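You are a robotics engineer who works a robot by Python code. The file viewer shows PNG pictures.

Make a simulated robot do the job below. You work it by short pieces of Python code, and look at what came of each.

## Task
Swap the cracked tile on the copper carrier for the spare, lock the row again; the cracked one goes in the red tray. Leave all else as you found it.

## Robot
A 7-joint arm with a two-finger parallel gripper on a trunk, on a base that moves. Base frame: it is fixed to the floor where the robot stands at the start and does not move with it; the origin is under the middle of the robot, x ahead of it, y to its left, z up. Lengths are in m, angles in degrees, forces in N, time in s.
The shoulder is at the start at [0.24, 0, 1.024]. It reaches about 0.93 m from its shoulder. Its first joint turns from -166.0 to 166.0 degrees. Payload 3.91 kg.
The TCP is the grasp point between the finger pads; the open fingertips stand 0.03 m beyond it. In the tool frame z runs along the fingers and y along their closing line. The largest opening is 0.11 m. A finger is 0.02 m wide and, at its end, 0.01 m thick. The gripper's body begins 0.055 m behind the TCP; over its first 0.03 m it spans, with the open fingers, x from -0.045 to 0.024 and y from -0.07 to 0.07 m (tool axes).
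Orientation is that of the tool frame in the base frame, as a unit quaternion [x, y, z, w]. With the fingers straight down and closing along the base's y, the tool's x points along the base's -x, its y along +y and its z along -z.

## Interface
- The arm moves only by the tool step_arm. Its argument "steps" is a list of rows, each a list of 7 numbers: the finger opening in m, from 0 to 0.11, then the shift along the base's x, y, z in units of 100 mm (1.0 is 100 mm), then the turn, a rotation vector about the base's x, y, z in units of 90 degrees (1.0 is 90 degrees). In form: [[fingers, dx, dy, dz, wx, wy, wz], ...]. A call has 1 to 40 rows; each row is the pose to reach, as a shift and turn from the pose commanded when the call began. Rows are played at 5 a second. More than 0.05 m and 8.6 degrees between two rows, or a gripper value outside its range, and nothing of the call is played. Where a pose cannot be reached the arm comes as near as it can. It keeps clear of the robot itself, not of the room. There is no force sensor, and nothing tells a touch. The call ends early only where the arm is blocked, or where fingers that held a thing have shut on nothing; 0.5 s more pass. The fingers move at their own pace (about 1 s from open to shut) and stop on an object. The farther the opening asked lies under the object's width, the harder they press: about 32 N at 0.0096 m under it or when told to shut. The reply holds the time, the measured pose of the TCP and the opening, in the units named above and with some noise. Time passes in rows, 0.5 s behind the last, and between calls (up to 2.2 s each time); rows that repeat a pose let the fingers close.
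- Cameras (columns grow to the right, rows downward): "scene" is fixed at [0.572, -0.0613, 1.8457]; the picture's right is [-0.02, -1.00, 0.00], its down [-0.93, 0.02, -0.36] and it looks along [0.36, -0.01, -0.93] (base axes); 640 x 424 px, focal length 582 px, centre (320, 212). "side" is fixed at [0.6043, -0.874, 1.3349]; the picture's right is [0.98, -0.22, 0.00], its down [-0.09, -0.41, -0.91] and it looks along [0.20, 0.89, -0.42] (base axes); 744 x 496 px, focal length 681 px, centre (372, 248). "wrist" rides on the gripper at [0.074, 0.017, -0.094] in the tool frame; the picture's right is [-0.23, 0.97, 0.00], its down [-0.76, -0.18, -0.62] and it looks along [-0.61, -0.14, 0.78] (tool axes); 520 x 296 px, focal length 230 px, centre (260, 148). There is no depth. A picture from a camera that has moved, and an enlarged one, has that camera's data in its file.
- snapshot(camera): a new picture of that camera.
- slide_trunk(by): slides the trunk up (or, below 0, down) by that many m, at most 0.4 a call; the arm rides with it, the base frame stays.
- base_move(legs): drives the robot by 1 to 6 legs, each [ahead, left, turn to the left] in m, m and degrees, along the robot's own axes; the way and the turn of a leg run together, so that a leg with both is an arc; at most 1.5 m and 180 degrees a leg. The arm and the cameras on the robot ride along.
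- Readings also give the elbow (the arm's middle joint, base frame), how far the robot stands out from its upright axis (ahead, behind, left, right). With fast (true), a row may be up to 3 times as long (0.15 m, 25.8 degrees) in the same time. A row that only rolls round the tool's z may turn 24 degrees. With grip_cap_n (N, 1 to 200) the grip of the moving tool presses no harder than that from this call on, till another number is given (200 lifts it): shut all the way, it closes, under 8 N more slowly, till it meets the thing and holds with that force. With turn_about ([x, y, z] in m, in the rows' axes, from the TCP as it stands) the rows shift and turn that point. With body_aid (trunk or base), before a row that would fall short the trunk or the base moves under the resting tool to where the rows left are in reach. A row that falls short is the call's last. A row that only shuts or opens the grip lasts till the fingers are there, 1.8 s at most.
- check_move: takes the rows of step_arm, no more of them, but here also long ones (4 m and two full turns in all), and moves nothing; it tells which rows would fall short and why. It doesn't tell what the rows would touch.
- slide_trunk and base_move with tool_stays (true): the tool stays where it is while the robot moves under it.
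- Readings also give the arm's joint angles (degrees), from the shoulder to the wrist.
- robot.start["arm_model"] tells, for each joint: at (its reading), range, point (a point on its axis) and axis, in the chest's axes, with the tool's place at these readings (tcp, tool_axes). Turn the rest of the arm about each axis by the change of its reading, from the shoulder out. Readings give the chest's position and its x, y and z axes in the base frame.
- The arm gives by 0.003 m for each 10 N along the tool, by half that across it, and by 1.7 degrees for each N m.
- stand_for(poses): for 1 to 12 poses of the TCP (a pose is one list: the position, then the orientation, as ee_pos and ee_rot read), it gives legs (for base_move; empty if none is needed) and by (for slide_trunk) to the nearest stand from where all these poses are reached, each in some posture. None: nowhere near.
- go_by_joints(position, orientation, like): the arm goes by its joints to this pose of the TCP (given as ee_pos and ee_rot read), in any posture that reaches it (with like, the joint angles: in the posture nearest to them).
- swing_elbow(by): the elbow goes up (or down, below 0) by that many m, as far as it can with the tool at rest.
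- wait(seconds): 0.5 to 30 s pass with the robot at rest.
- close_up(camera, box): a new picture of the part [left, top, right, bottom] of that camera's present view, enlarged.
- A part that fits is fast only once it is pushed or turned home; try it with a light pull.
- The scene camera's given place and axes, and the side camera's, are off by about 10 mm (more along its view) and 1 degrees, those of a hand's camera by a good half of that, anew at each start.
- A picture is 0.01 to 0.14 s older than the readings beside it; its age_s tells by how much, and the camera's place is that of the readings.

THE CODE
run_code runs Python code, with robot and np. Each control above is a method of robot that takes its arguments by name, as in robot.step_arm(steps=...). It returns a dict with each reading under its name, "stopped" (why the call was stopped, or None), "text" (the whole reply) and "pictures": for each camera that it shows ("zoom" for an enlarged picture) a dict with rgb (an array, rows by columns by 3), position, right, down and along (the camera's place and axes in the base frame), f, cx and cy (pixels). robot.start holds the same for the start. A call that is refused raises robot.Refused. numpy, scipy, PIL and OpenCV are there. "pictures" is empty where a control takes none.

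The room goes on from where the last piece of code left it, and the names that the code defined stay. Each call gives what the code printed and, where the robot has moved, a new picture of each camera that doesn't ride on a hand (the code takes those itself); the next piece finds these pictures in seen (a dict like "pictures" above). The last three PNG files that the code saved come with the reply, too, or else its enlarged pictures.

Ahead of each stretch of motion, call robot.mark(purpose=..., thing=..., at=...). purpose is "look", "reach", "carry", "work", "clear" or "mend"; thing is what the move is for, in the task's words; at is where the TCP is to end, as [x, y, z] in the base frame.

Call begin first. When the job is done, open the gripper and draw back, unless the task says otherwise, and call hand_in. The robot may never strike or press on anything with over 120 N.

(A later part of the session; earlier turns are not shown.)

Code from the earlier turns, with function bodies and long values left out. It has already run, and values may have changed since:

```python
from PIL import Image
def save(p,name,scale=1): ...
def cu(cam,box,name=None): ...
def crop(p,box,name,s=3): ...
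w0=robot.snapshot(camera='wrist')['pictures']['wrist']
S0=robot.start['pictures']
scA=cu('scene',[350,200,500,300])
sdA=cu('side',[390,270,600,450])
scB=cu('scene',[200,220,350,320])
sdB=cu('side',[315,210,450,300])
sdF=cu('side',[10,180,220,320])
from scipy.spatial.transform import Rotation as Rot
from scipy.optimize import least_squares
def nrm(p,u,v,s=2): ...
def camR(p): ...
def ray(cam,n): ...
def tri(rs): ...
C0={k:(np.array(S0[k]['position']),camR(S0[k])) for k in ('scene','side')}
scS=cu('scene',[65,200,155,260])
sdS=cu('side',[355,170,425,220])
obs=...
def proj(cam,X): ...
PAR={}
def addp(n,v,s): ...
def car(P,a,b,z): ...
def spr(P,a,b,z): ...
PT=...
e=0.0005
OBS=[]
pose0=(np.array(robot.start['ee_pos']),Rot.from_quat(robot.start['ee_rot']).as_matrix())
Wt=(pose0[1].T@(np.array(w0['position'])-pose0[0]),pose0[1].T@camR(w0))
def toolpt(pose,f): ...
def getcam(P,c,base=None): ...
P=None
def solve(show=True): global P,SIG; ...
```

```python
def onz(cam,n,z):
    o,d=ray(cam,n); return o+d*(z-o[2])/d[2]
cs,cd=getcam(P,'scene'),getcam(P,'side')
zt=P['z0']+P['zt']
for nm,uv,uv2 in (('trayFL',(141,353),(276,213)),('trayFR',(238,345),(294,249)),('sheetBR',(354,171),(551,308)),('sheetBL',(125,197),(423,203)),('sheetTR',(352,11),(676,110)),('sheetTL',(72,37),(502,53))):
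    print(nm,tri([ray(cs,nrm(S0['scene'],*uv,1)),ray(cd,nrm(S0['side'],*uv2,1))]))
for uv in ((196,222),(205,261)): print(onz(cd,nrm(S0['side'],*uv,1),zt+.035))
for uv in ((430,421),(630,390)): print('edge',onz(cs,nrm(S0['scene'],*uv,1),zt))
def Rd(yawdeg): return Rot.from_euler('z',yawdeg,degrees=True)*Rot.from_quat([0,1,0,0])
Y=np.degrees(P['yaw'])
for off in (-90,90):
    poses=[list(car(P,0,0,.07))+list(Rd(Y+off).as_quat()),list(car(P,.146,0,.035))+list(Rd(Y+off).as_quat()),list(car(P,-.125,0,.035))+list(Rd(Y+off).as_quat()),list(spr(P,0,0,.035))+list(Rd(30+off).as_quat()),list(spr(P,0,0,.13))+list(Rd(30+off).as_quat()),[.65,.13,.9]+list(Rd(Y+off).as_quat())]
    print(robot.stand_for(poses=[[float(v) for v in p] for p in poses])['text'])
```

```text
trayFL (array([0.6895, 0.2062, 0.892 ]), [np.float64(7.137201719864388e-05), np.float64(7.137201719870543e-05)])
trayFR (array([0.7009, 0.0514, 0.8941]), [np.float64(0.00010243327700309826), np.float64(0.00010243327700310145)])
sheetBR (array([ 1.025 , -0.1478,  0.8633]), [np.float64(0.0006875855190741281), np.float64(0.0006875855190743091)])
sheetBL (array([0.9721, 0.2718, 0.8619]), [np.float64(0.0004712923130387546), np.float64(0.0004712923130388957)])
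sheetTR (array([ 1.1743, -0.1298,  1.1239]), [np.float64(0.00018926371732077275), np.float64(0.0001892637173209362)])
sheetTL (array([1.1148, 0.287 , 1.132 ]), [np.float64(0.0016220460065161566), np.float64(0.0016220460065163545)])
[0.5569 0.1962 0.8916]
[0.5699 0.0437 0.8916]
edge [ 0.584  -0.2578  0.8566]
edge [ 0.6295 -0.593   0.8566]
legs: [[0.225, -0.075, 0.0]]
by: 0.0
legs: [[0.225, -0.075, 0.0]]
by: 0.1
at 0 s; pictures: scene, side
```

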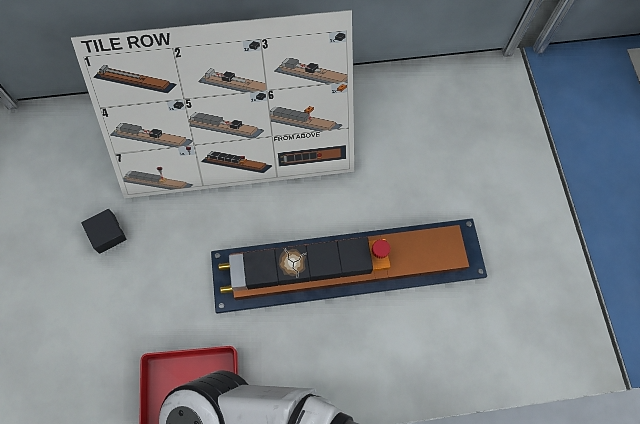

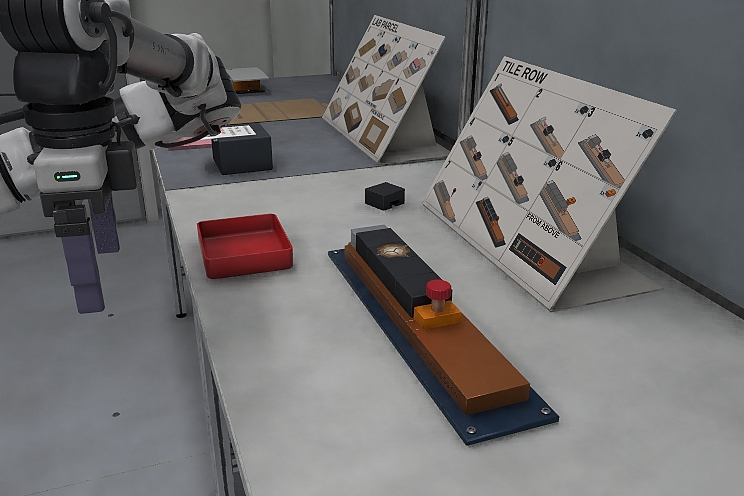

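```python
AM=robot.start['arm_model']; q0=np.array(AM['at']); RG=np.array(AM['range']); AP=np.array(AM['point']); AX=np.array(AM['axis']); AX/=np.linalg.norm(AX,axis=1)[:,None]
def fk(q):
    R=np.eye(3);t=np.zeros(3);pts=[]
    for i in range(7):
        pts.append(R@AP[i]+t)
        Ri=Rot.from_rotvec(AX[i]*np.radians(q[i]-q0[i])).as_matrix()
        t=R@(AP[i]-Ri@AP[i])+t; R=R@Ri
    return R@np.array(AM['tcp'])+t,R@np.array(AM['tool_axes']).T,pts
def ik(p,R,q,chest):
    def r(x):
        pp,RR,_=fk(x)
        return np.concatenate([(pp+chest-p)*1000,Rot.from_matrix(RR@R.T).as_rotvec()*300,(x-q)*0.01])
    o=least_squares(r,np.clip(q,RG[:,0]+.01,RG[:,1]-.01),bounds=(RG[:,0],RG[:,1])); return o.x,np.linalg.norm(o.fun[:6])
for dx,dy,dz in ((.15,0,.1),(.15,0,0.0),(.17,-.03,.1)):
  ch=np.array([.14+dx,dy,1.0232+dz]); print('stand',dx,dy,dz)
  for off in (90,):
    q=q0.copy(); p=pose0[0]+[dx,dy,dz]; y=0
    for nm,pt,yy in (('screw',car(P,0,0,.07),Y+off),('park',car(P,0,-.125,.01),Y+off),('crack',car(P,.146,0,.04),Y+off),('end',car(P,-.125,0,.04),Y+off),('trayup',np.array([.64,.125,.98]),Y+off),('tray',np.array([.64,.125,.9]),Y+off),('spup',spr(P,0,0,.12),30+off),('spare',spr(P,0,0,.04),30+off),('gap',car(P,0,0,.04),Y+off)):
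        for s in np.linspace(0,1,6)[1:]:
            q,e=ik(p+(pt-p)*s,Rd(y+(yy-y)*s).as_matrix(),q,ch)
        p,y=pt,yy; print(nm,q.round(0),round(e,1),fk(q)[2][3]+ch)
```

```text
stand 0.15 0 0.1
screw [-31.  93.  86. 104.  87.  93.   9.] 0.0 [0.717  0.1533 1.142 ]
park [-32.  88.  93. 126.  93.  89. -11.] 0.0 [0.7127 0.163  1.1117]
crack [-53.  91.  89. 116.  89.  91.  20.] 0.0 [0.635  0.266  1.1278]
end [-11.  91.  90.  88.  89.  90.   6.] 0.0 [0.7498 0.0361 1.1288]
trayup [-98.  87.  76. 145.  80. 101.  35.] 0.0 [0.3763 0.3612 1.1108]
tray [-100.   82.   91.  146.   96.   96.   37.] 0.0 [0.3646 0.3568 1.0696]
spup [-70.  90.  82.  80.  91.  98.  50.] 0.0 [0.5463 0.3261 1.1309]
spare [-70.  84.  87.  81.  96.  92.  50.] 0.0 [0.5429 0.3261 1.0906]
gap [-31.  86.  85. 105.  93.  95.   9.] 0.0 [0.7171 0.1524 1.0996]
stand 0.15 0 0.0
screw [-30. 102.  79. 101.  76.  98.  10.] 0.0 [0.7113 0.1462 1.102 ]
park [-33.  99.  82. 124.  78.  92. -10.] 0.0 [0.7076 0.1624 1.0829]
crack [-52.  97.  78. 113.  79.  98.  20.] 0.0 [0.6352 0.2608 1.0751]
end [-11. 100.  85.  85.  81.  96.   7.] 0.0 [0.7444 0.0314 1.0883]
trayup [-90.  86.  56. 138.  66. 115.  30.] 0.0 [0.4207 0.3604 1.0197]
tray [-93.  78.  68. 144.  79. 112.  32.] 0.0 [0.4012 0.3564 0.9626]
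spup [-66.  94.  70.  75.  92. 110.  51.] 0.0 [0.5638 0.3153 1.058 ]
spare [-69.  87.  74.  80.  96. 105.  50.] 0.0 [0.5533 0.3226 1.0138]
gap [-29.  91.  75. 102.  86. 105.   8.] 0.0 [0.7223 0.1422 1.0366]
stand 0.17 -0.03 0.1
screw [-36.  92.  86. 111.  86.  93.   8.] 0.0 [0.7205 0.1546 1.1405]
park [-38.  88.  93. 132.  93.  89. -11.] 0.0 [0.7155 0.1631 1.1099]
crack [-59.  90.  89. 120.  89.  91.  22.] 0.0 [0.6261 0.26   1.1265]
end [-17.  91.  89.  96.  89.  91.   3.] 0.0 [0.7646 0.0408 1.1282]
trayup [-105.   85.   75.  145.   80.  102.   42.] 0.0 [0.3506 0.3262 1.1037]
tray [-107.   80.   91.  146.   96.   97.   44.] 0.0 [0.3378 0.3191 1.0622]
spup [-73.  90.  81.  81.  92.  99.  53.] 0.0 [0.5458 0.3052 1.1275]
spare [-74.  84.  86.  81.  97.  93.  53.] 0.0 [0.542  0.3048 1.0872]
gap [-36.  85.  85. 111.  93.  97.   8.] 0.0 [0.7205 0.153  1.0929]
at 0 s; pictures: none, as the robot has not moved
```

```python
def show(r): print({k:r[k] for k in ('stopped','time','ee_pos','ee_rot','finger_gap','joint angles','elbow') if k in r})
robot.mark(purpose='reach',thing='red thumb screw of the row lock',at=[float(v) for v in car(P,0,0,.066)])
r=robot.slide_trunk(by=0.1,tool_stays=True); show(r)
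r=robot.base_move(legs=[[0.13,0,0]]); print(r['text'])
```

```text
{'stopped': None, 'time': 2.1, 'ee_pos': [0.4854, -0.2702, 1.0629], 'ee_rot': [0.0, 1.0, 0.0, 0.0], 'finger_gap': 0.1103, 'joint angles': [-15.5, 95.8, 69.0, 125.7, 72.7, 103.3, 66.6], 'elbow': [0.5926, 0.0609, 1.1756]}
time: 3.9
ee_pos: [0.6187, -0.2702, 1.0631]
ee_rot: [0.0, 1.0, 0.0, 0.0]
finger_gap: 0.1103
joint angles: [-15.5, 95.8, 69.0, 125.7, 72.6, 103.3, 66.7]
elbow: [0.7236, 0.0626, 1.1758]
trunk travel left (down, up): [-0.641, 0.042]
robot x, y, heading: [0.1323, 0.0011, 0.4]
stands out: [0.661, 0.34, 0.34, 0.34]
chest position: [0.2717, 0.0007, 1.1246]
chest axes: [[1.0, 0.0, 0.0003], [0.0, 1.0, 0.0], [-0.0003, 0.0, 1.0]]
at 4 s; pictures: scene, side
```

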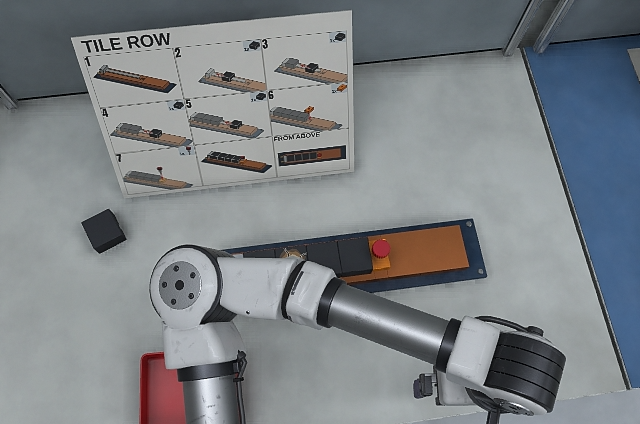

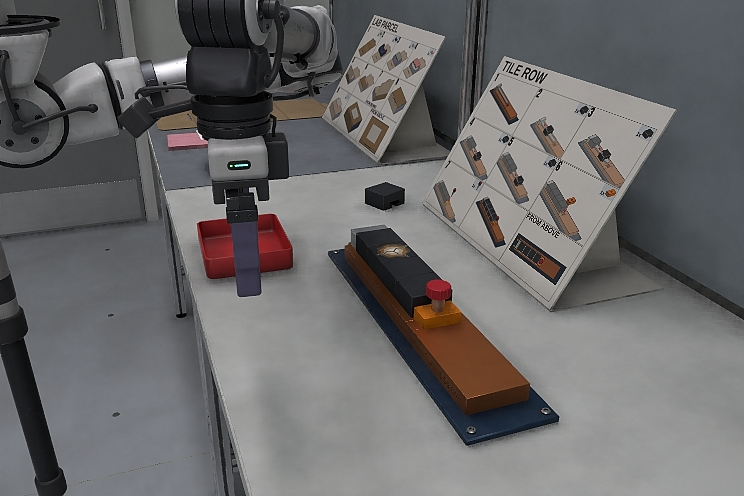

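```python
pose1=(np.array(r['ee_pos']),Rot.from_quat(r['ee_rot']).as_matrix())
sdF1=cu('side',[140,170,350,310]); save(sdF1,'a.png',2)
rr=robot.close_up(camera='wrist',box=[80,80,260,220]); print(rr['text']); wA=rr['pictures']['zoom']; save(wA,'b.png',2)
wB=cu('wrist',[320,50,500,190]); save(wB,'c.png',2)
for i in range(4):
    rr=robot.snapshot(camera='wrist'); print(rr.get('ee_pos'),rr['pictures']['wrist']['position'],rr['pictures']['wrist']['along'])
```

```text
2.11 times; it has an f, cx and cy of its own
None [ 0.5447 -0.2515  1.1572] [ 0.6082 -0.1417 -0.781 ]
None [ 0.5447 -0.2515  1.1572] [ 0.6082 -0.1417 -0.781 ]
None [ 0.5447 -0.2515  1.1572] [ 0.6082 -0.1417 -0.781 ]
None [ 0.5447 -0.2515  1.1572] [ 0.6082 -0.1417 -0.781 ]
at 4 s; pictures: a.png, b.png, c.png
```

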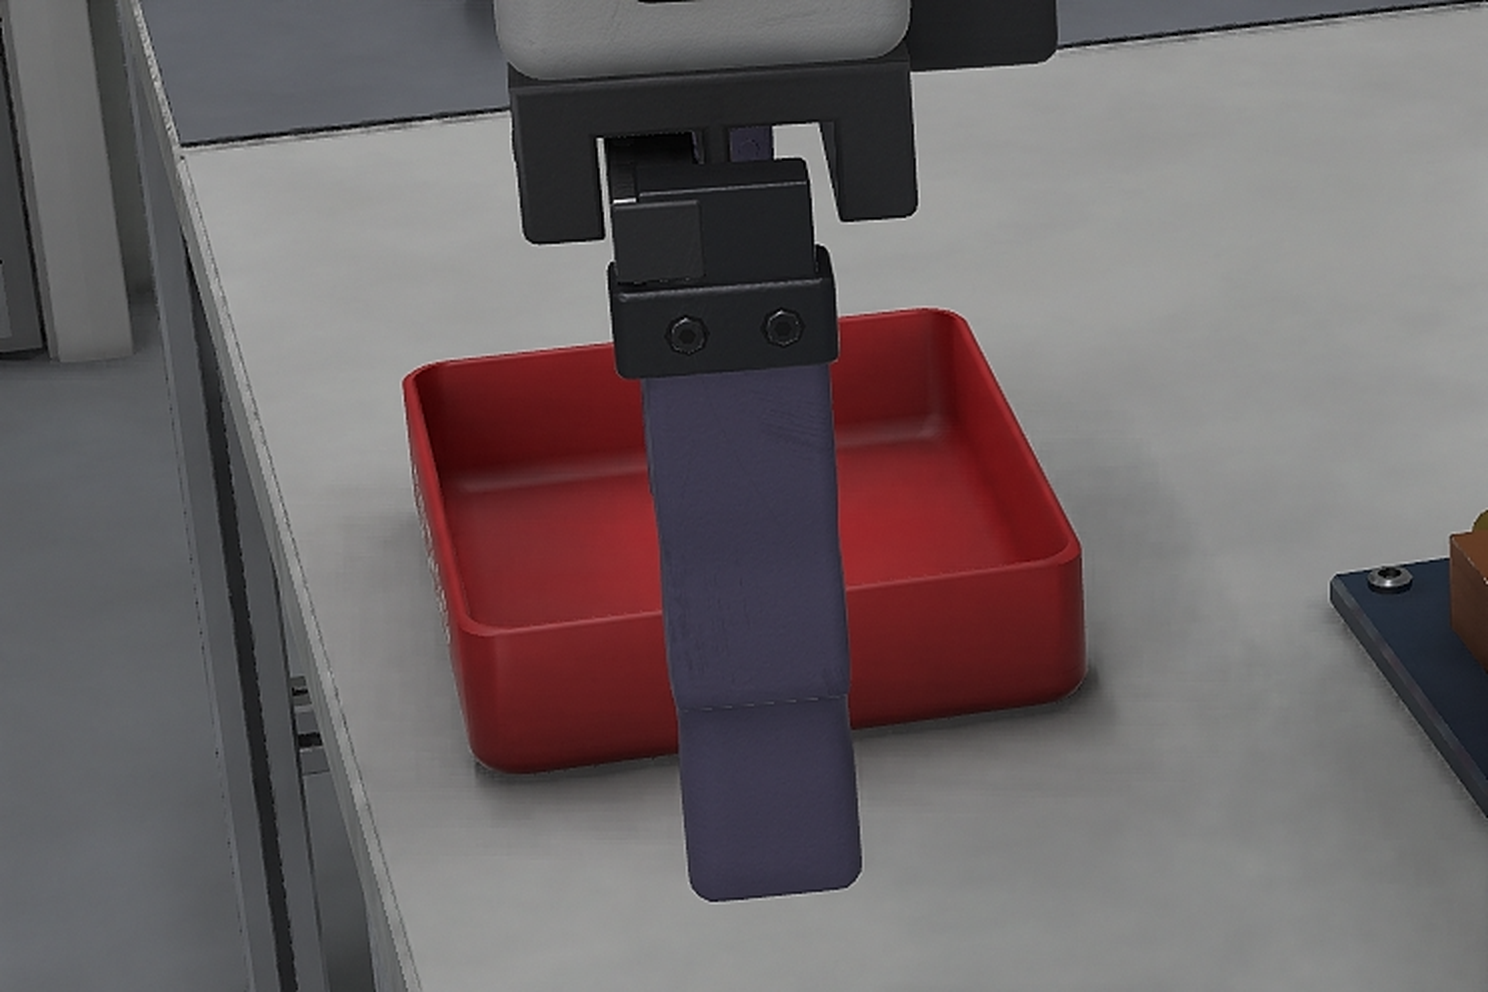

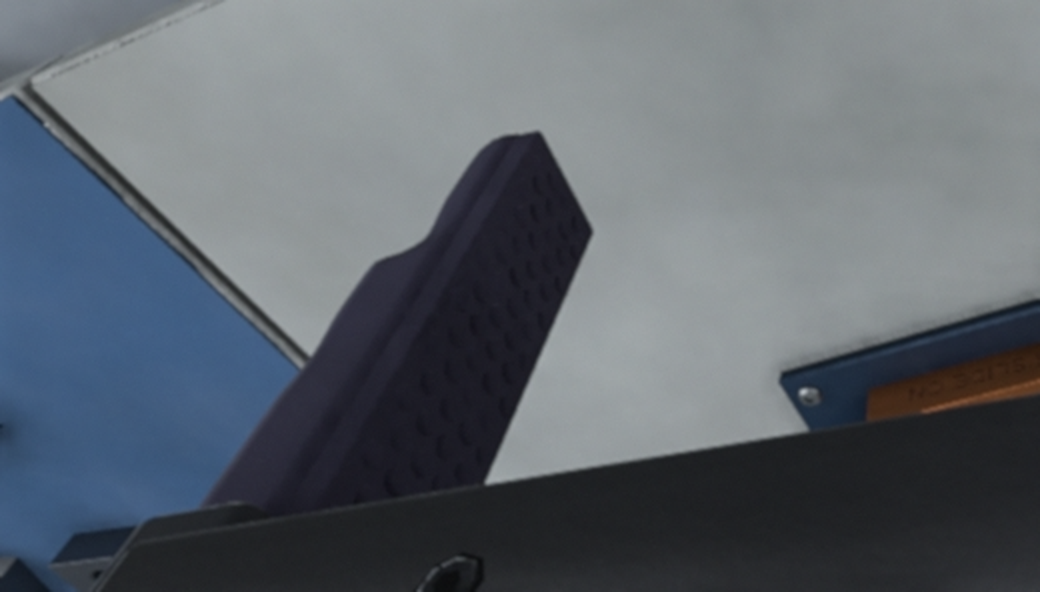

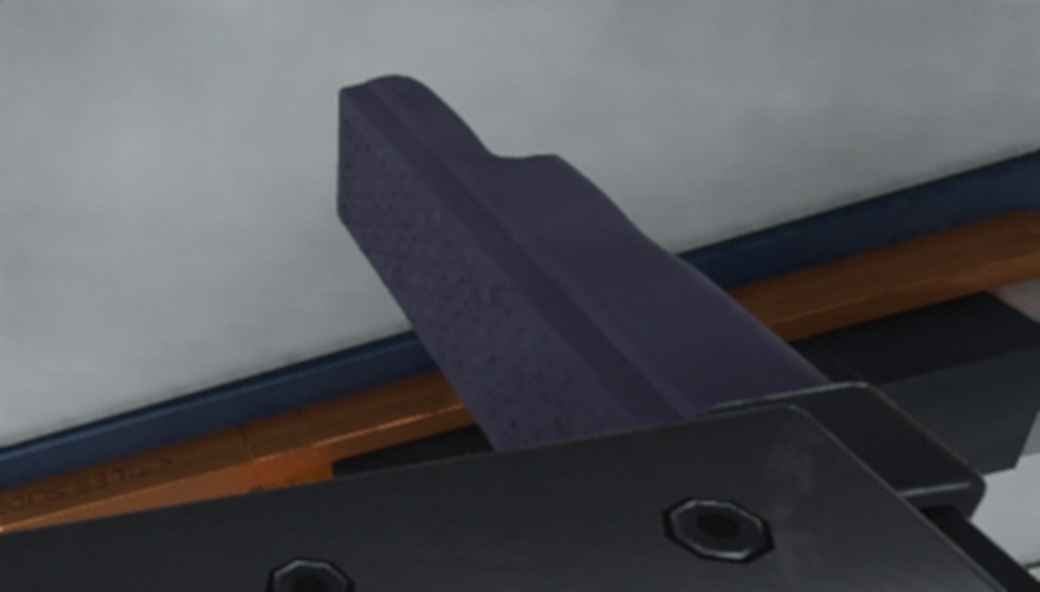

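```python
CMD={'p':np.array([0.618,-0.2699,1.063]),'yaw':0.0,'g':0.11}
LOG=[]
def yawof(r):
    R=Rot.from_quat(r['ee_rot']).as_matrix(); return np.degrees(np.arctan2(-R[1,0],-R[0,0])),np.degrees(R[:2,2])
def play(poses,**kw):
    global r
    p0,y0=CMD['p'].copy(),CMD['yaw']; rows=[]
    for p,y,g in poses:
        rows.append([float(g)]+[float(v) for v in (np.asarray(p)-p0)*10]+[0,0,float((y-y0)/90)])
    r=robot.step_arm(steps=rows,**kw)
    CMD.update(p=np.array(poses[-1][0],float),yaw=poses[-1][1],g=poses[-1][2])
    LOG.append((dict(CMD),r['ee_pos'],r['ee_rot']))
    print('rows',len(rows),'stopped',r['stopped'],'t',r['time'],'pos',r['ee_pos'],'err mm',((np.array(r['ee_pos'])-CMD['p'])*1000).round(1),'yaw/tilt',yawof(r),'gap',r['finger_gap'],'q',r['joint angles'])
    return r
def path(wps,v=0.035,w=7.5,start=None,blend=0.0,minn=2):
    # wps: list of (p,yaw,g); eased motion through them, corners rounded
    s0=start or (CMD['p'],CMD['yaw'],CMD['g'])
    A=np.array([list(p)+[y,g] for p,y,g in [s0]+list(wps)],float)
    d=np.maximum(np.linalg.norm(np.diff(A[:,:3],axis=0),axis=1)/v,np.abs(np.diff(A[:,3]))/w)+1e-9
    S=np.concatenate([[0],np.cumsum(d)]); L=S[-1]
    n=max(minn,int(np.ceil(L+1.5))); ta=min(1.5,n/2); vm=L/(n-ta)
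    t=np.arange(1,n+1.)
    s=np.where(t<ta,vm*t*t/(2*ta),np.where(t>n-ta,L-vm*(n-t)**2/(2*ta),vm*(t-ta/2)))
    out=[]
    for si in s:
        h=min(blend,si,L-si); ss=si+np.linspace(-h,h,9)
        x=np.array([np.interp(ss,S,A[:,j]).mean() for j in range(5)]); out.append((x[:3],x[3],x[4]))
    return out
def setg(ps,g): return [(p,y,g) for p,y,_ in ps]
def mark(pu,th,at): robot.mark(purpose=pu,thing=th,at=[round(float(v),4) for v in at])
mark('reach','red thumb screw of the row lock',car(P,0,0,.066))
play(setg(path([(car(P,0,0,.112),-52.6,.07)]),.07))
print(r['pictures'].keys())
pose2=(np.array(r['ee_pos']),Rot.from_quat(r['ee_rot']).as_matrix()); gap2=r['finger_gap']
w2=robot.snapshot(camera='wrist')['pictures']['wrist']; save(w2,'a.png',2)
w2z=cu('wrist',[130,20,410,180]); save(w2z,'b.png',3)
sdF2=cu('side',[330,160,600,340]); save(sdF2,'c.png',2)
```

```text
rows 9 stopped None t 6.3 pos [0.8519, -0.182, 0.9992] err mm [1.2 0.1 0.2] yaw/tilt (np.float64(-52.720070823084775), array([-0.0509, -0.1027])) gap 0.0702 q [-29.1, 93.6, 81.8, 99.4, 85.0, 97.5, 161.8]
dict_keys([])
at 6 s; pictures: scene, side, a.png, b.png, c.png
```

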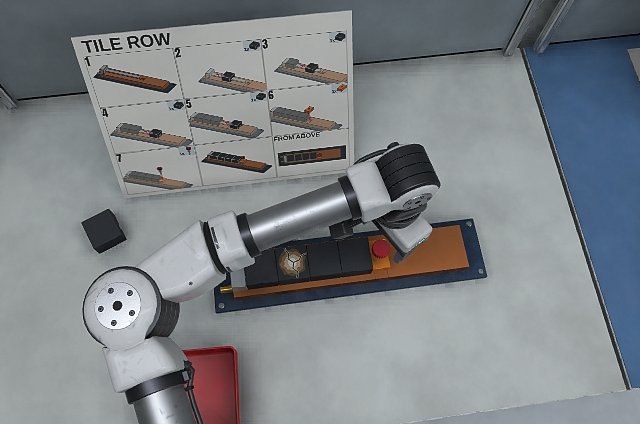

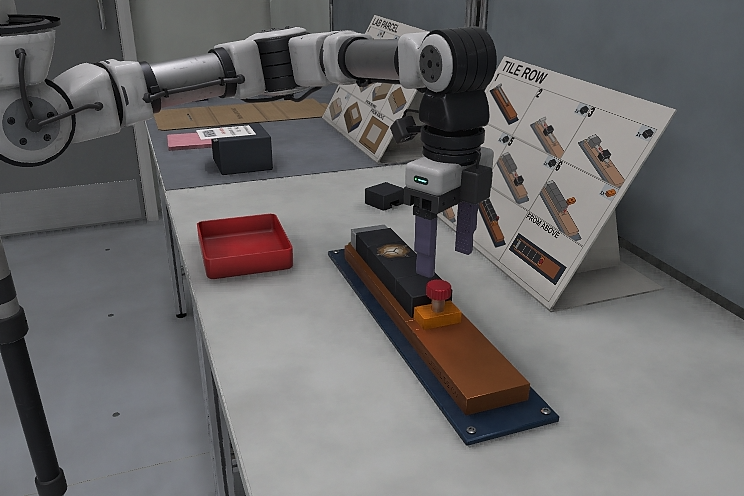

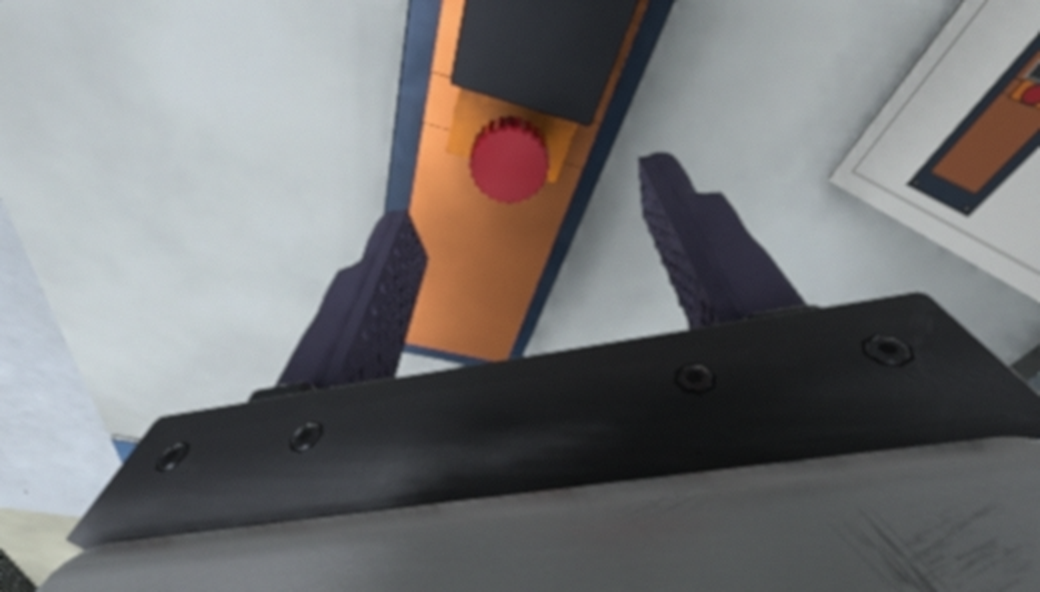

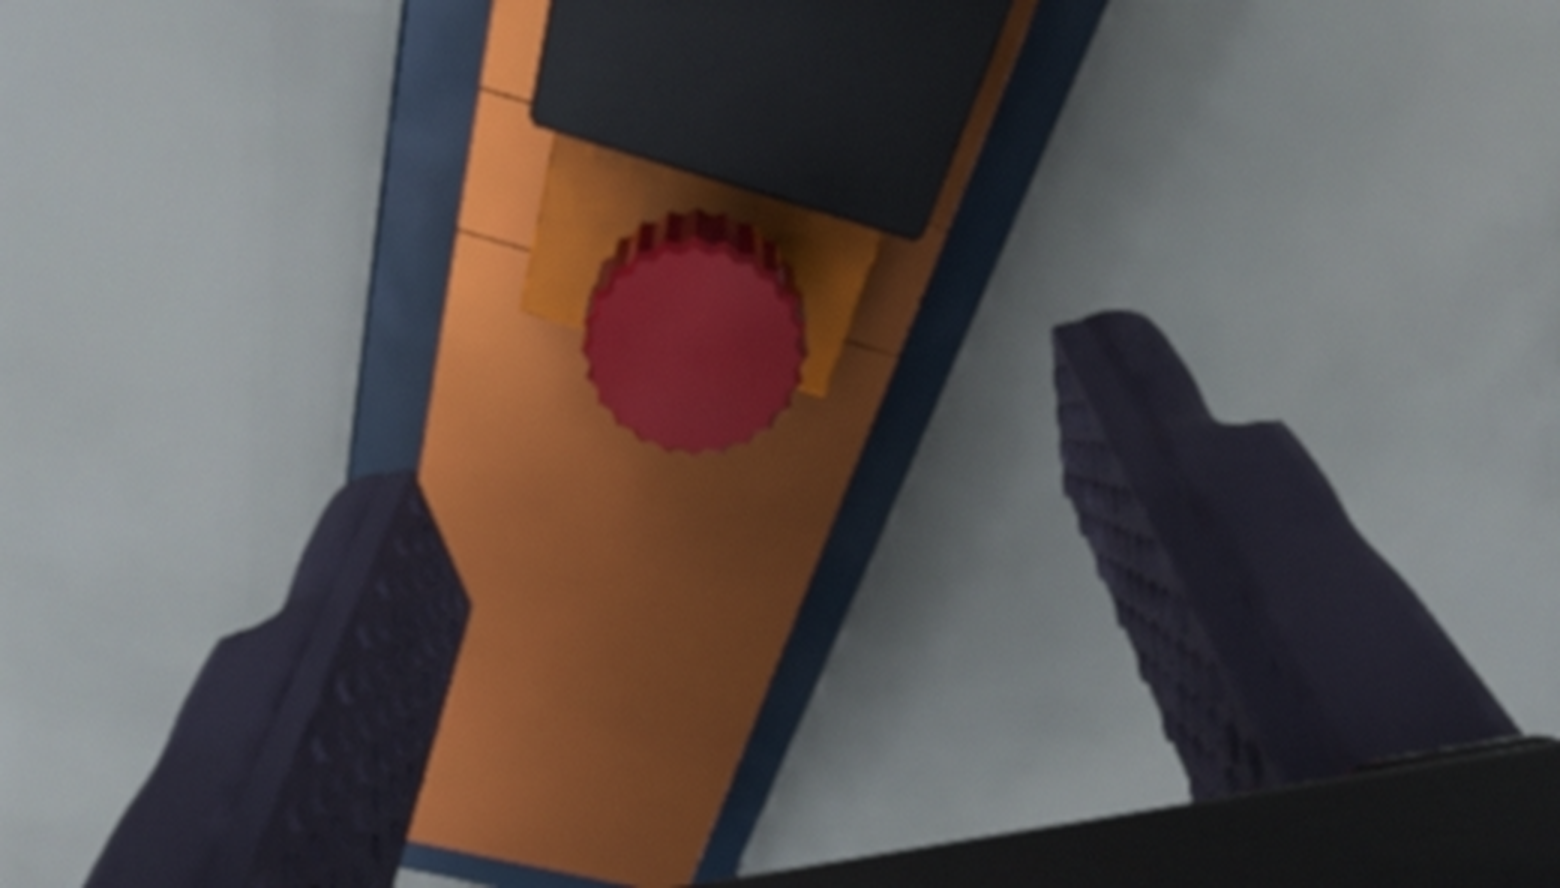

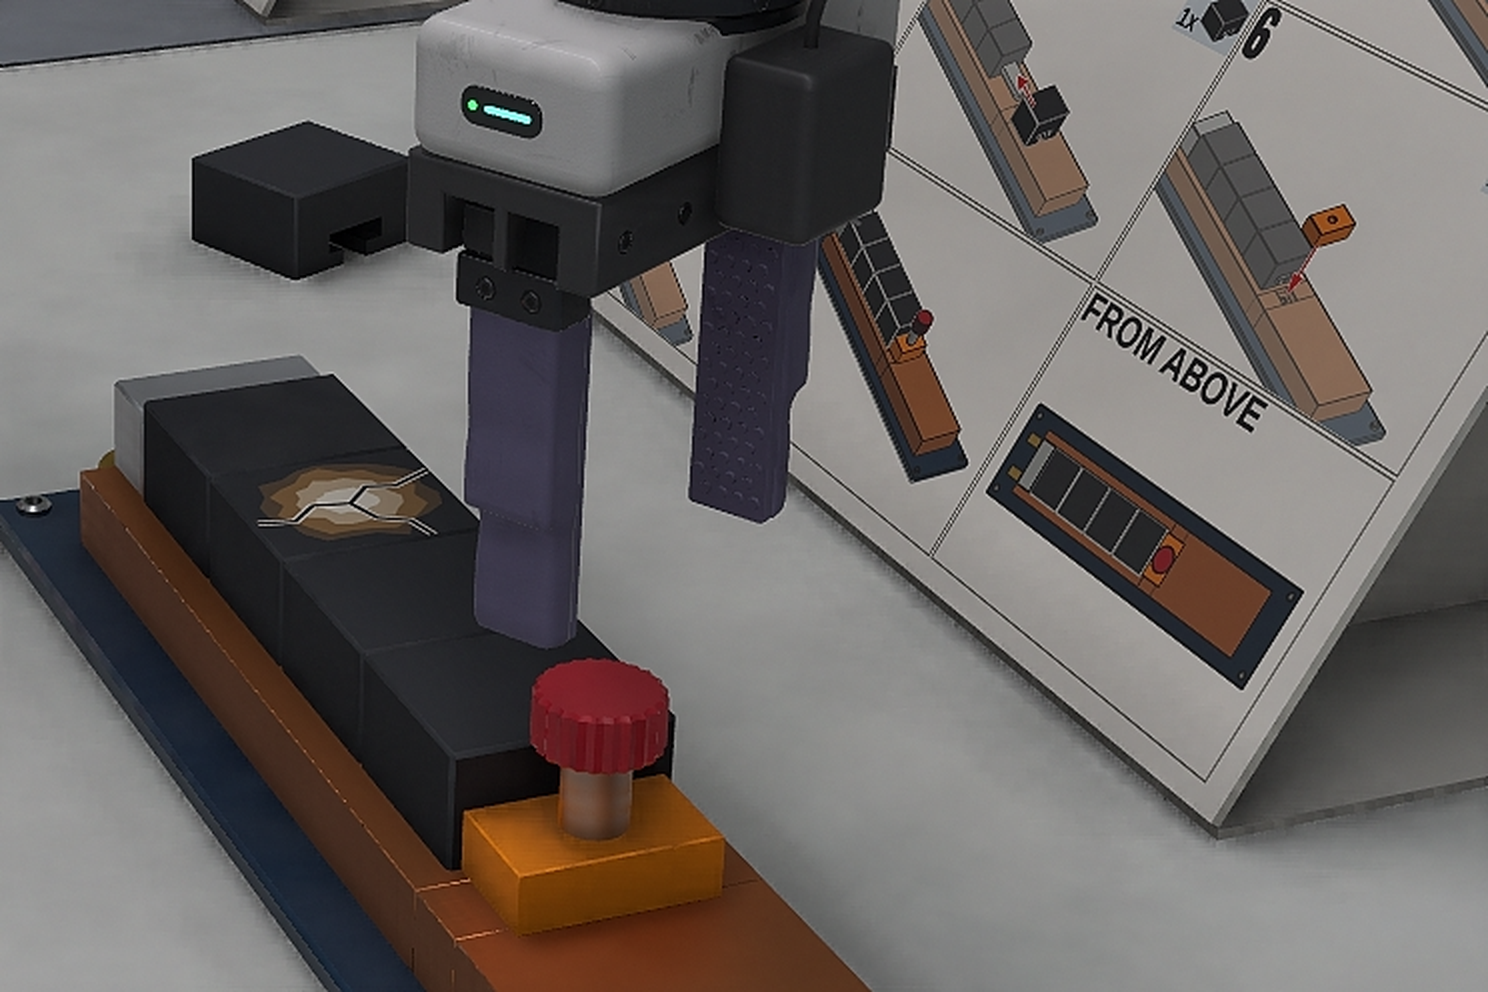

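```python
Ws=[(p[1].T@(np.array(w['position'])-p[0]),p[1].T@camR(w)) for p,w in ((pose0,w0),(pose1,wA),(pose2,w2))]
for w in Ws: print(w[0],w[1][:,2])
Wt=(np.mean([w[0] for w in Ws],0),Rot.from_matrix([w[1] for w in Ws]).mean().as_matrix())
POSES={}
def addpose(n,pose):
    POSES[n]=pose
    for i in range(3): addp(f'{n}_t{i}',0,.0004); addp(f'{n}_r{i}',0,.0015)
def getpose(P,n):
    o,R=POSES[n]; return o+np.array([P[f'{n}_t{i}'] for i in range(3)]),Rot.from_rotvec([P[f'{n}_r{i}'] for i in range(3)]).as_matrix()@R
def wcam(P,pose):
    o,R=pose[0]+pose[1]@Wt[0],pose[1]@Wt[1]
    return o+R@np.array([P[f'wrist_t{i}'] for i in range(3)]),R@Rot.from_rotvec([P[f'wrist_r{i}'] for i in range(3)]).as_matrix()
def getcam(P,c,base=None):
    if c=='wrist': return wcam(P,getpose(P,base))
    o,R=C0[c]
    return o+R@np.array([P[f'{c}_t{i}'] for i in range(3)]),R@Rot.from_rotvec([P[f'{c}_r{i}'] for i in range(3)]).as_matrix()
def toolpt(n,f):
    def g(P):
        o,R=getpose(P,n); return o+R@np.array(f(P))
    return g
addpose('p0',pose0);addpose('p1',pose1);addpose('p2',pose2)
addp('fg',0,.0005);addp('ksx',.006,.003);addp('ksy',.015,.005);addp('ksz',-.045,.01)
def padobs(cam,pn,gap,sx,sy,n,s):
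    k=f'{pn}pad{sx}{sy}'; PT[k]=toolpt(pn,lambda P:[sx*P['fw'],sy*(gap/2+P['fg']),P['fz']]); OBS.append((cam,pn if cam=='wrist' else None,k,n,s))
def scrobs(cam,pn,gap,sx,sy,n,s):
    k=f'{pn}scr{sx}{sy}'; PT[k]=toolpt(pn,lambda P:[sx*P['ksx'],sy*(gap/2+P['ksy']),P['ksz']]); OBS.append((cam,None,k,n,s))
OBS=[o for o in OBS if o[2] not in('f0a','f0b') and not(o[0]=='scene' and o[2]=='cuNRb')]
padobs('side','p0',.11,1,1,nrm(sdF,621,523),.0006);padobs('side','p0',.11,-1,1,nrm(sdF,771,510),.0006)
scrobs('side','p0',.11,1,-1,nrm(sdF,394,361),.0004);scrobs('side','p0',.11,-1,-1,nrm(sdF,501,354),.0004)
scrobs('side','p1',.11,1,-1,nrm(sdF1,687,335),.0004);scrobs('side','p1',.11,-1,-1,nrm(sdF1,783,327),.0004)
scrobs('side','p2',.07,1,-1,nrm(sdF2,486,288),.0006);scrobs('side','p2',.07,-1,-1,nrm(sdF2,531,302),.0006)
padobs('side','p2',.07,1,1,nrm(sdF2,689,501),.0006);padobs('side','p2',.07,-1,1,nrm(sdF2,763,523),.0006)
padobs('wrist','p1',.11,1,-1,nrm(wA,540,130),.002);padobs('wrist','p1',.11,-1,-1,nrm(wA,593,232),.002)
padobs('wrist','p1',.11,1,1,nrm(wB,340,89),.002);padobs('wrist','p1',.11,-1,1,nrm(wB,338,214),.002)
padobs('wrist','p2',.07,1,-1,nrm(w2z,414,468,3),.002);padobs('wrist','p2',.07,-1,-1,nrm(w2z,472,603,3),.002);padobs('wrist','p2',.07,1,1,nrm(w2z,1053,326,3),.002)
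for k,uv in (('knob',(695,346)),('seamN1',(480,88)),('seamN2',(458,231)),('seamF2',(897,354)),('blkNR',(521,309)),('blkFR',(824,398))):
    OBS.append(('wrist','p2',k,nrm(w2z,*uv,3),.0015))
OBS.append(('wrist','p2','cuFR',nrm(w2,509,362),.004))
OBS.append(('wrist','p1','boltNR',nrm(wA,809,398),.002))
OBS.append(('wrist','p1','seamN2',nrm(wB,253,459),.003));OBS.append(('wrist','p1','seamN1',nrm(wB,315,445),.003))
solve(); print(np.degrees(P['yaw']))
```

```text
[ 0.0732  0.0173 -0.0948] [-0.6064 -0.14    0.7827]
[ 0.074   0.0187 -0.0941] [-0.6082 -0.1417  0.781 ]
[ 0.075   0.0186 -0.0935] [-0.6061 -0.1423  0.7826]
rms 0.5113859089175349
  big wrist knob [0.2836 2.1685]
  big wrist blkFR [-0.1962 -2.0304]
scene_t0=0.0015(0.0034); scene_r0=-0.0027(0.0036); scene_t1=0.0095(0.0037); scene_r1=0.0149(0.0035); scene_t2=0.0013(0.0026); scene_r2=-0.0210(0.0021); side_t0=0.0018(0.0015); side_r0=-0.0031(0.0014); side_t1=0.0066(0.0014); side_r1=0.0022(0.0019); side_t2=0.0071(0.0014); side_r2=-0.0039(0.0014); wrist_t0=-0.0021(0.0005); wrist_r0=0.0024(0.0029); wrist_t1=0.0091(0.0008); wrist_r1=-0.0052(0.0029); wrist_t2=-0.0001(0.0010); wrist_r2=0.0038(0.0020); x0=0.8457(0.0004); y0=-0.1823(0.0005); z0=0.8901(0.0011); yaw=0.1362(0.0022); W=0.0377(0.0001); aR=-0.1510(0.0004); aL=0.2480(0.0007); Hc=0.0218(0.0003); bB=0.0440(0.0002); aBR=-0.1748(0.0004); aBL=0.2723(0.0008); zB=-0.0191(0.0003); zK=0.0487(0.0004); bW=0.0248(0.0001); bA=0.0151(0.0002); bH=0.0154(0.0002); s1=0.0110(0.0001); tH=0.0302(0.0003); sx=0.8942(0.0012); sy=0.2911(0.0017); syaw=0.5308(0.0047); zt=-0.0299(0.0007); tL=0.0259(0.0002); tW=0.0277(0.0002); fw=0.0096(0.0001); fz=0.0302(0.0010); cracka=0.1440(0.0005); crackb=0.0002(0.0003); crackNa=0.1411(0.0005); crackNb=-0.0263(0.0003); crackFa=0.1562(0.0006); crackFb=0.0262(0.0003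); p0_t0=0.0001(0.0004); p0_r0=0.0001(0.0014); p0_t1=-0.0000(0.0004); p0_r1=0.0004(0.0015); p0_t2=-0.0001(0.0003); p0_r2=0.0006(0.0014); p1_t0=-0.0001(0.0003); p1_r0=-0.0004(0.0014); p1_t1=0.0001(0.0004); p1_r1=-0.0006(0.0014); p1_t2=0.0003(0.0003); p1_r2=-0.0002(0.0014); p2_t0=0.0000(0.0004); p2_r0=0.0005(0.0014); p2_t1=-0.0000(0.0004); p2_r1=0.0001(0.0014); p2_t2=-0.0001(0.0004); p2_r2=-0.0006(0.0014); fg=0.0007(0.0002); ksx=0.0055(0.0001); ksy=0.0151(0.0007); ksz=-0.0479(0.0011)
7.802937558011099
at 6 s; pictures: none, as the robot has not moved
```

```python
from PIL import ImageDraw
def px(p,cam,X,s): return (proj(cam,X)*p['f']+[p['cx'],p['cy']])*s
def overlay(p,cam,lines,name,s=2,gamma=1):
    a=p['rgb'] if gamma==1 else (255*(p['rgb']/255.)**gamma).astype(np.uint8)
    im=Image.fromarray(a); im=im.resize((im.width*s,im.height*s),Image.LANCZOS); d=ImageDraw.Draw(im)
    for L in lines: d.line([tuple(px(p,cam,X,s)) for X in L],fill=(0,255,0),width=1)
    im.save(name)
def circ(c,rad): return [np.asarray(c)+[rad*np.cos(t),rad*np.sin(t),0] for t in np.linspace(0,2*np.pi,40)]
def rect(a0,a1,w,z,f=None,b=0): f=f or car; return [f(P,a0,b-w,z),f(P,a0,b+w,z),f(P,a1,b+w,z),f(P,a1,b-w,z),f(P,a0,b-w,z)]
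def pads(pose,gap): return [[pose[0]+pose[1]@np.array([x*P['fw'],sy*(gap/2+P['fg']),z]) for x,z in ((1,0),(1,P['fz']),(-1,P['fz']),(-1,0))] for sy in (-1,1)]
scF2=cu('scene',[340,205,460,285])
L=[circ(car(P,0,0,P['zK']),.015),rect(-.015,.015,.025,P['bH']),rect(P['aR'],P['aL'],P['W'],0),rect(.016,.067,.0275,P['tH'])]+pads(getpose(P,'p2'),.07)
overlay(scF2,getcam(P,'scene'),L,'a.png');overlay(sdF2,getcam(P,'side'),L,'b.png');overlay(w2z,getcam(P,'wrist','p2'),L,'c.png',3)
```

```text
at 6 s; pictures: a.png, b.png, c.png
```

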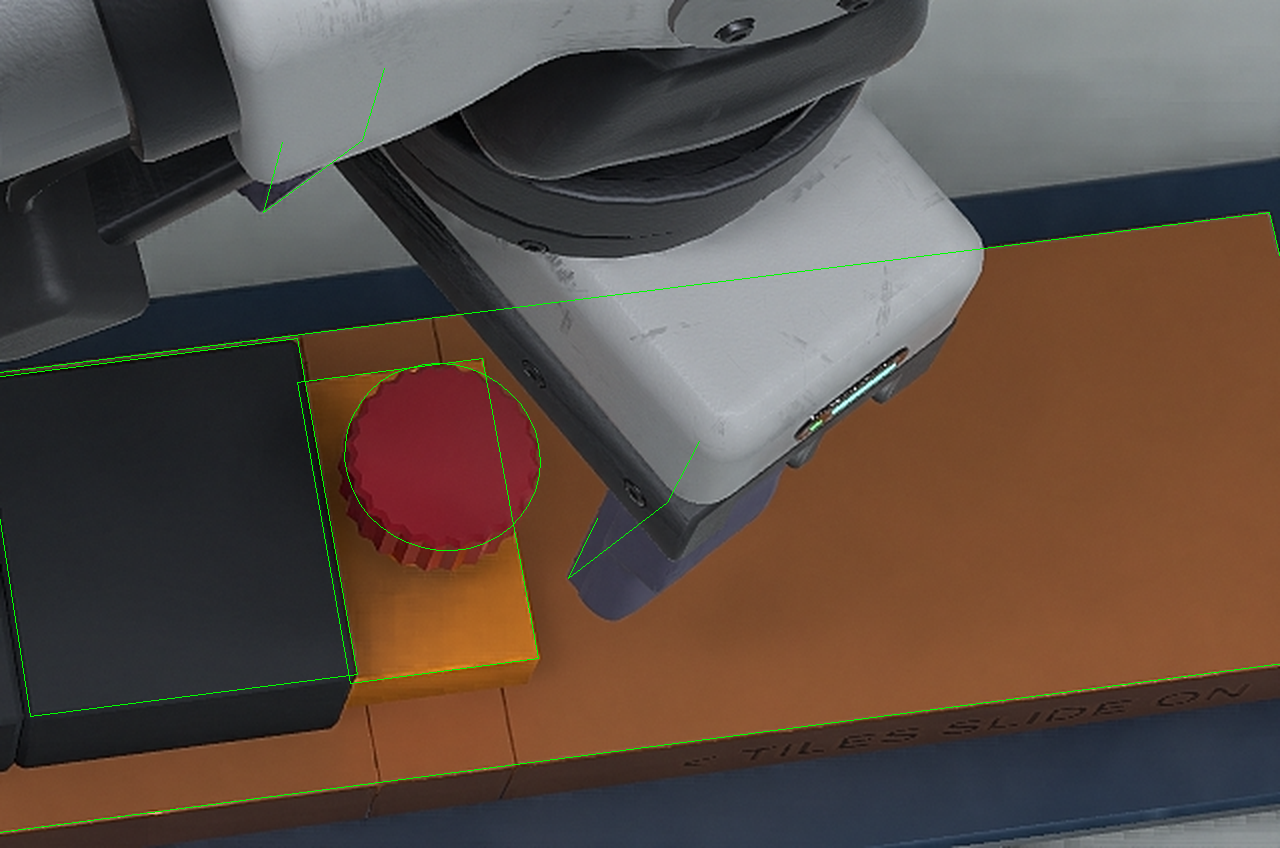

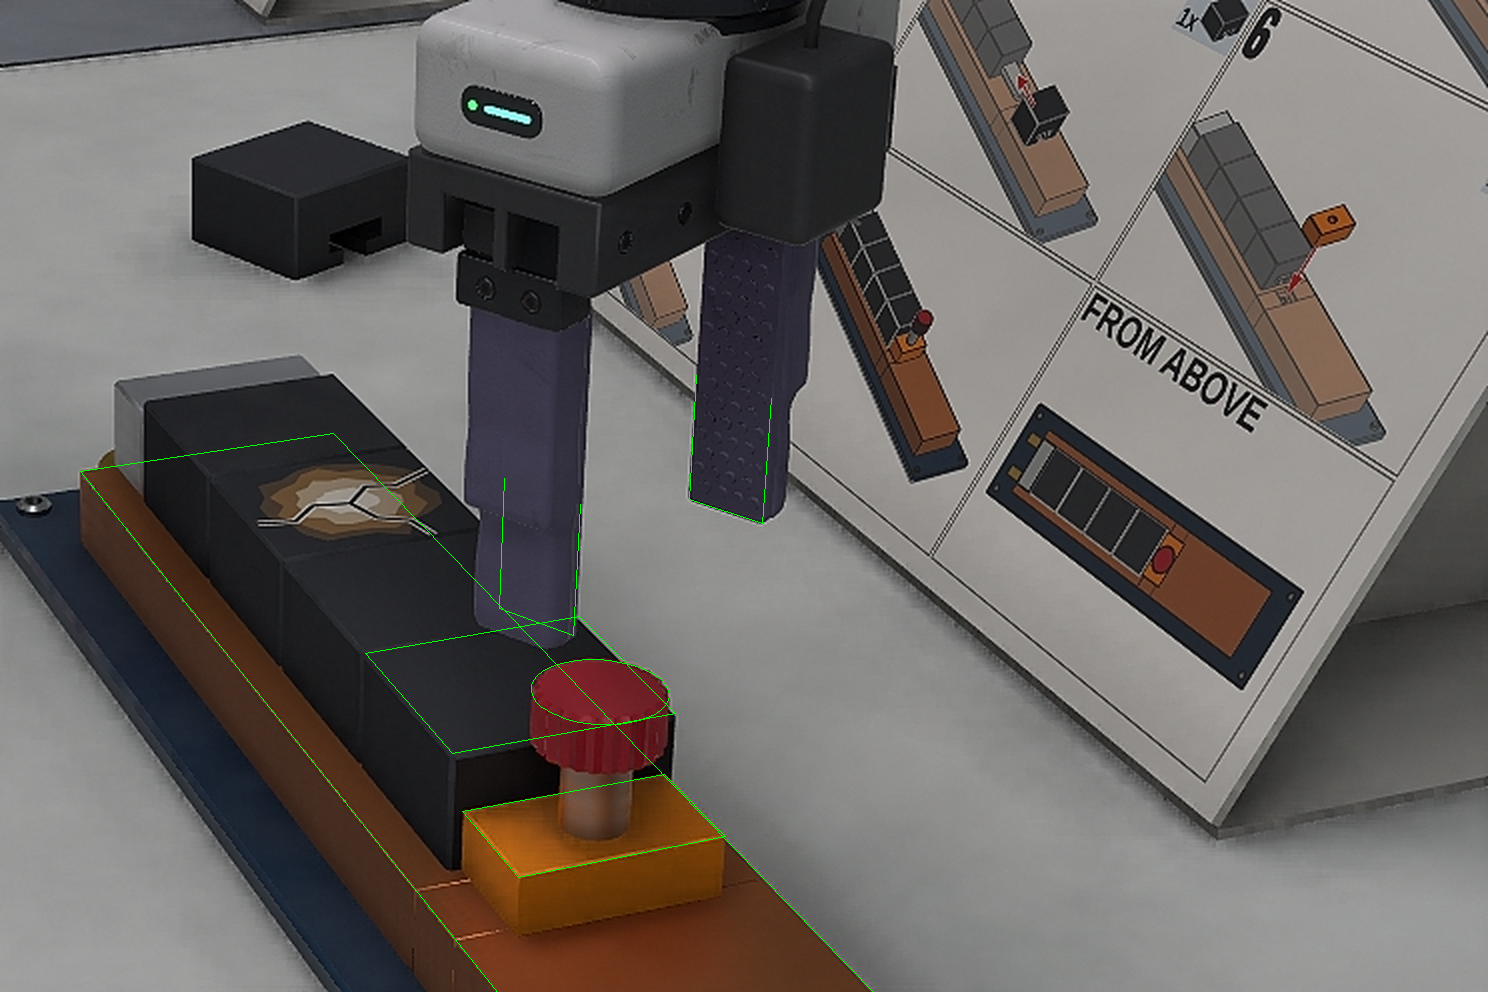

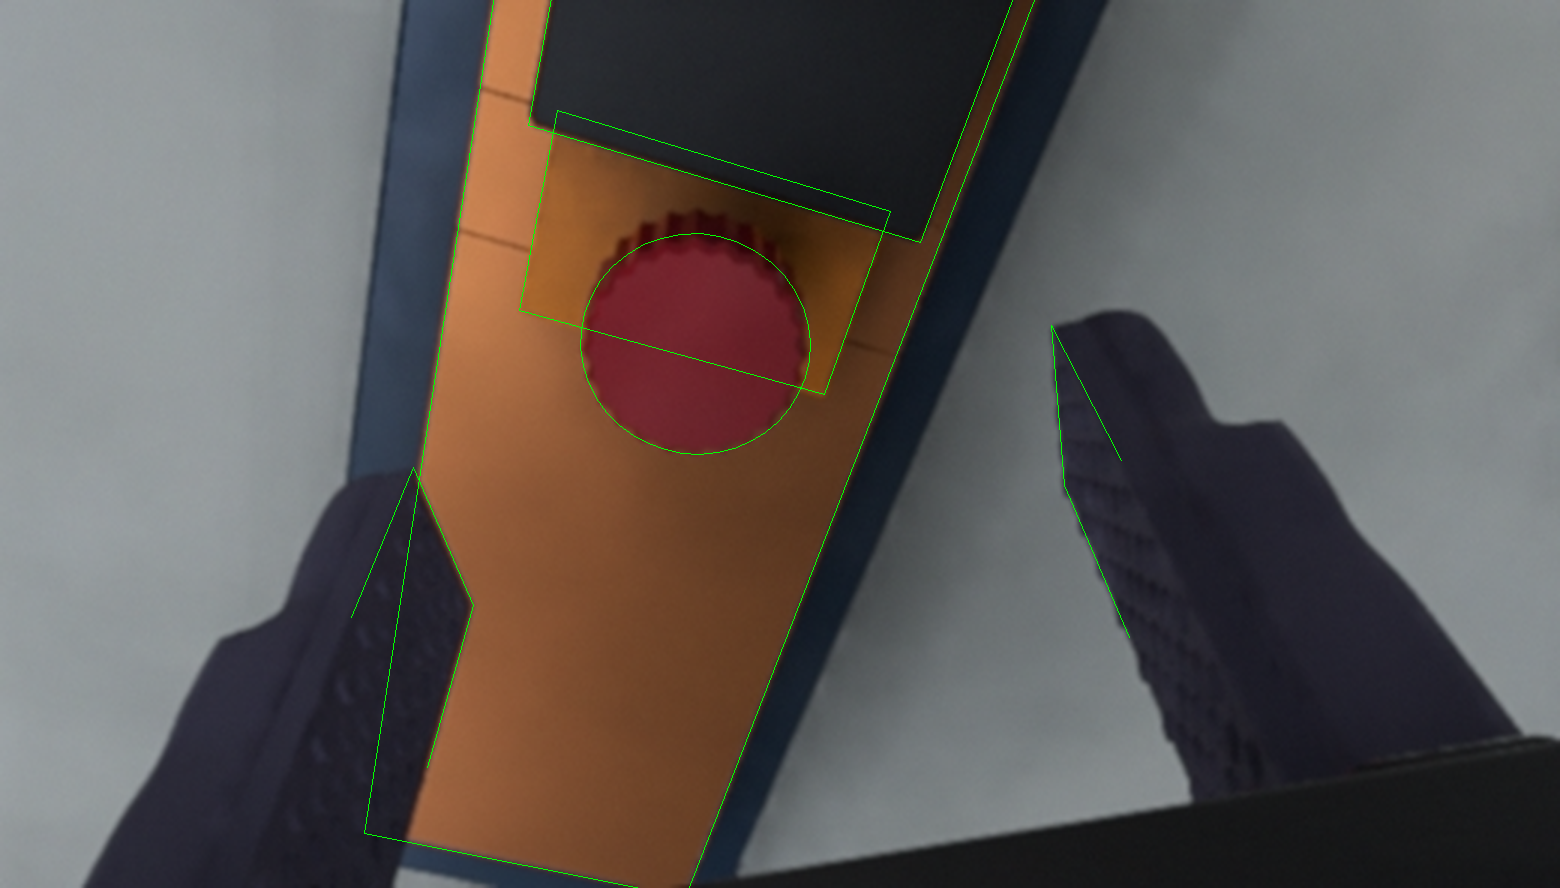

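```python
padobs('scene','p2',.07,1,-1,nrm(scF2,568,579),.0004);padobs('scene','p2',.07,1,1,nrm(scF2,263,213),.0004); solve(False)
CMD['p']=np.array([0.8518,-0.1821,0.9992])
KB=[385,255,495,335]
k0=cu('side',KB)
G=car(P,0,0,.0657); print(G)
mark('reach','red thumb screw of the row lock',G)
ps=setg(path([(car(P,0,0,.09),-52.6,.05),(G,-52.6,.05)],v=.02,blend=.5),.046)
play(ps+[(G,-52.6,.016)])
pose3=(np.array(r['ee_pos']),Rot.from_quat(r['ee_rot']).as_matrix())
k1=cu('side',KB); save(k1,'a.png',2)
w3z=cu('wrist',[130,20,410,180]); save(w3z,'b.png',2)
```

```text
rms 0.5063560497144012
  big wrist knob [0.3076 2.203 ]
  big wrist blkFR [-0.1909 -2.0207]
[ 0.8457 -0.1823  0.9558]
rows 5 stopped None t 8.2 pos [0.8468, -0.1824, 0.9546] err mm [ 1.1 -0.1 -1.2] yaw/tilt (np.float64(-52.56662582764043), array([0., 0.])) gap 0.0287 q [-29.8, 90.6, 85.5, 101.8, 88.5, 94.3, 160.5]
at 8 s; pictures: scene, side, a.png, b.png
```

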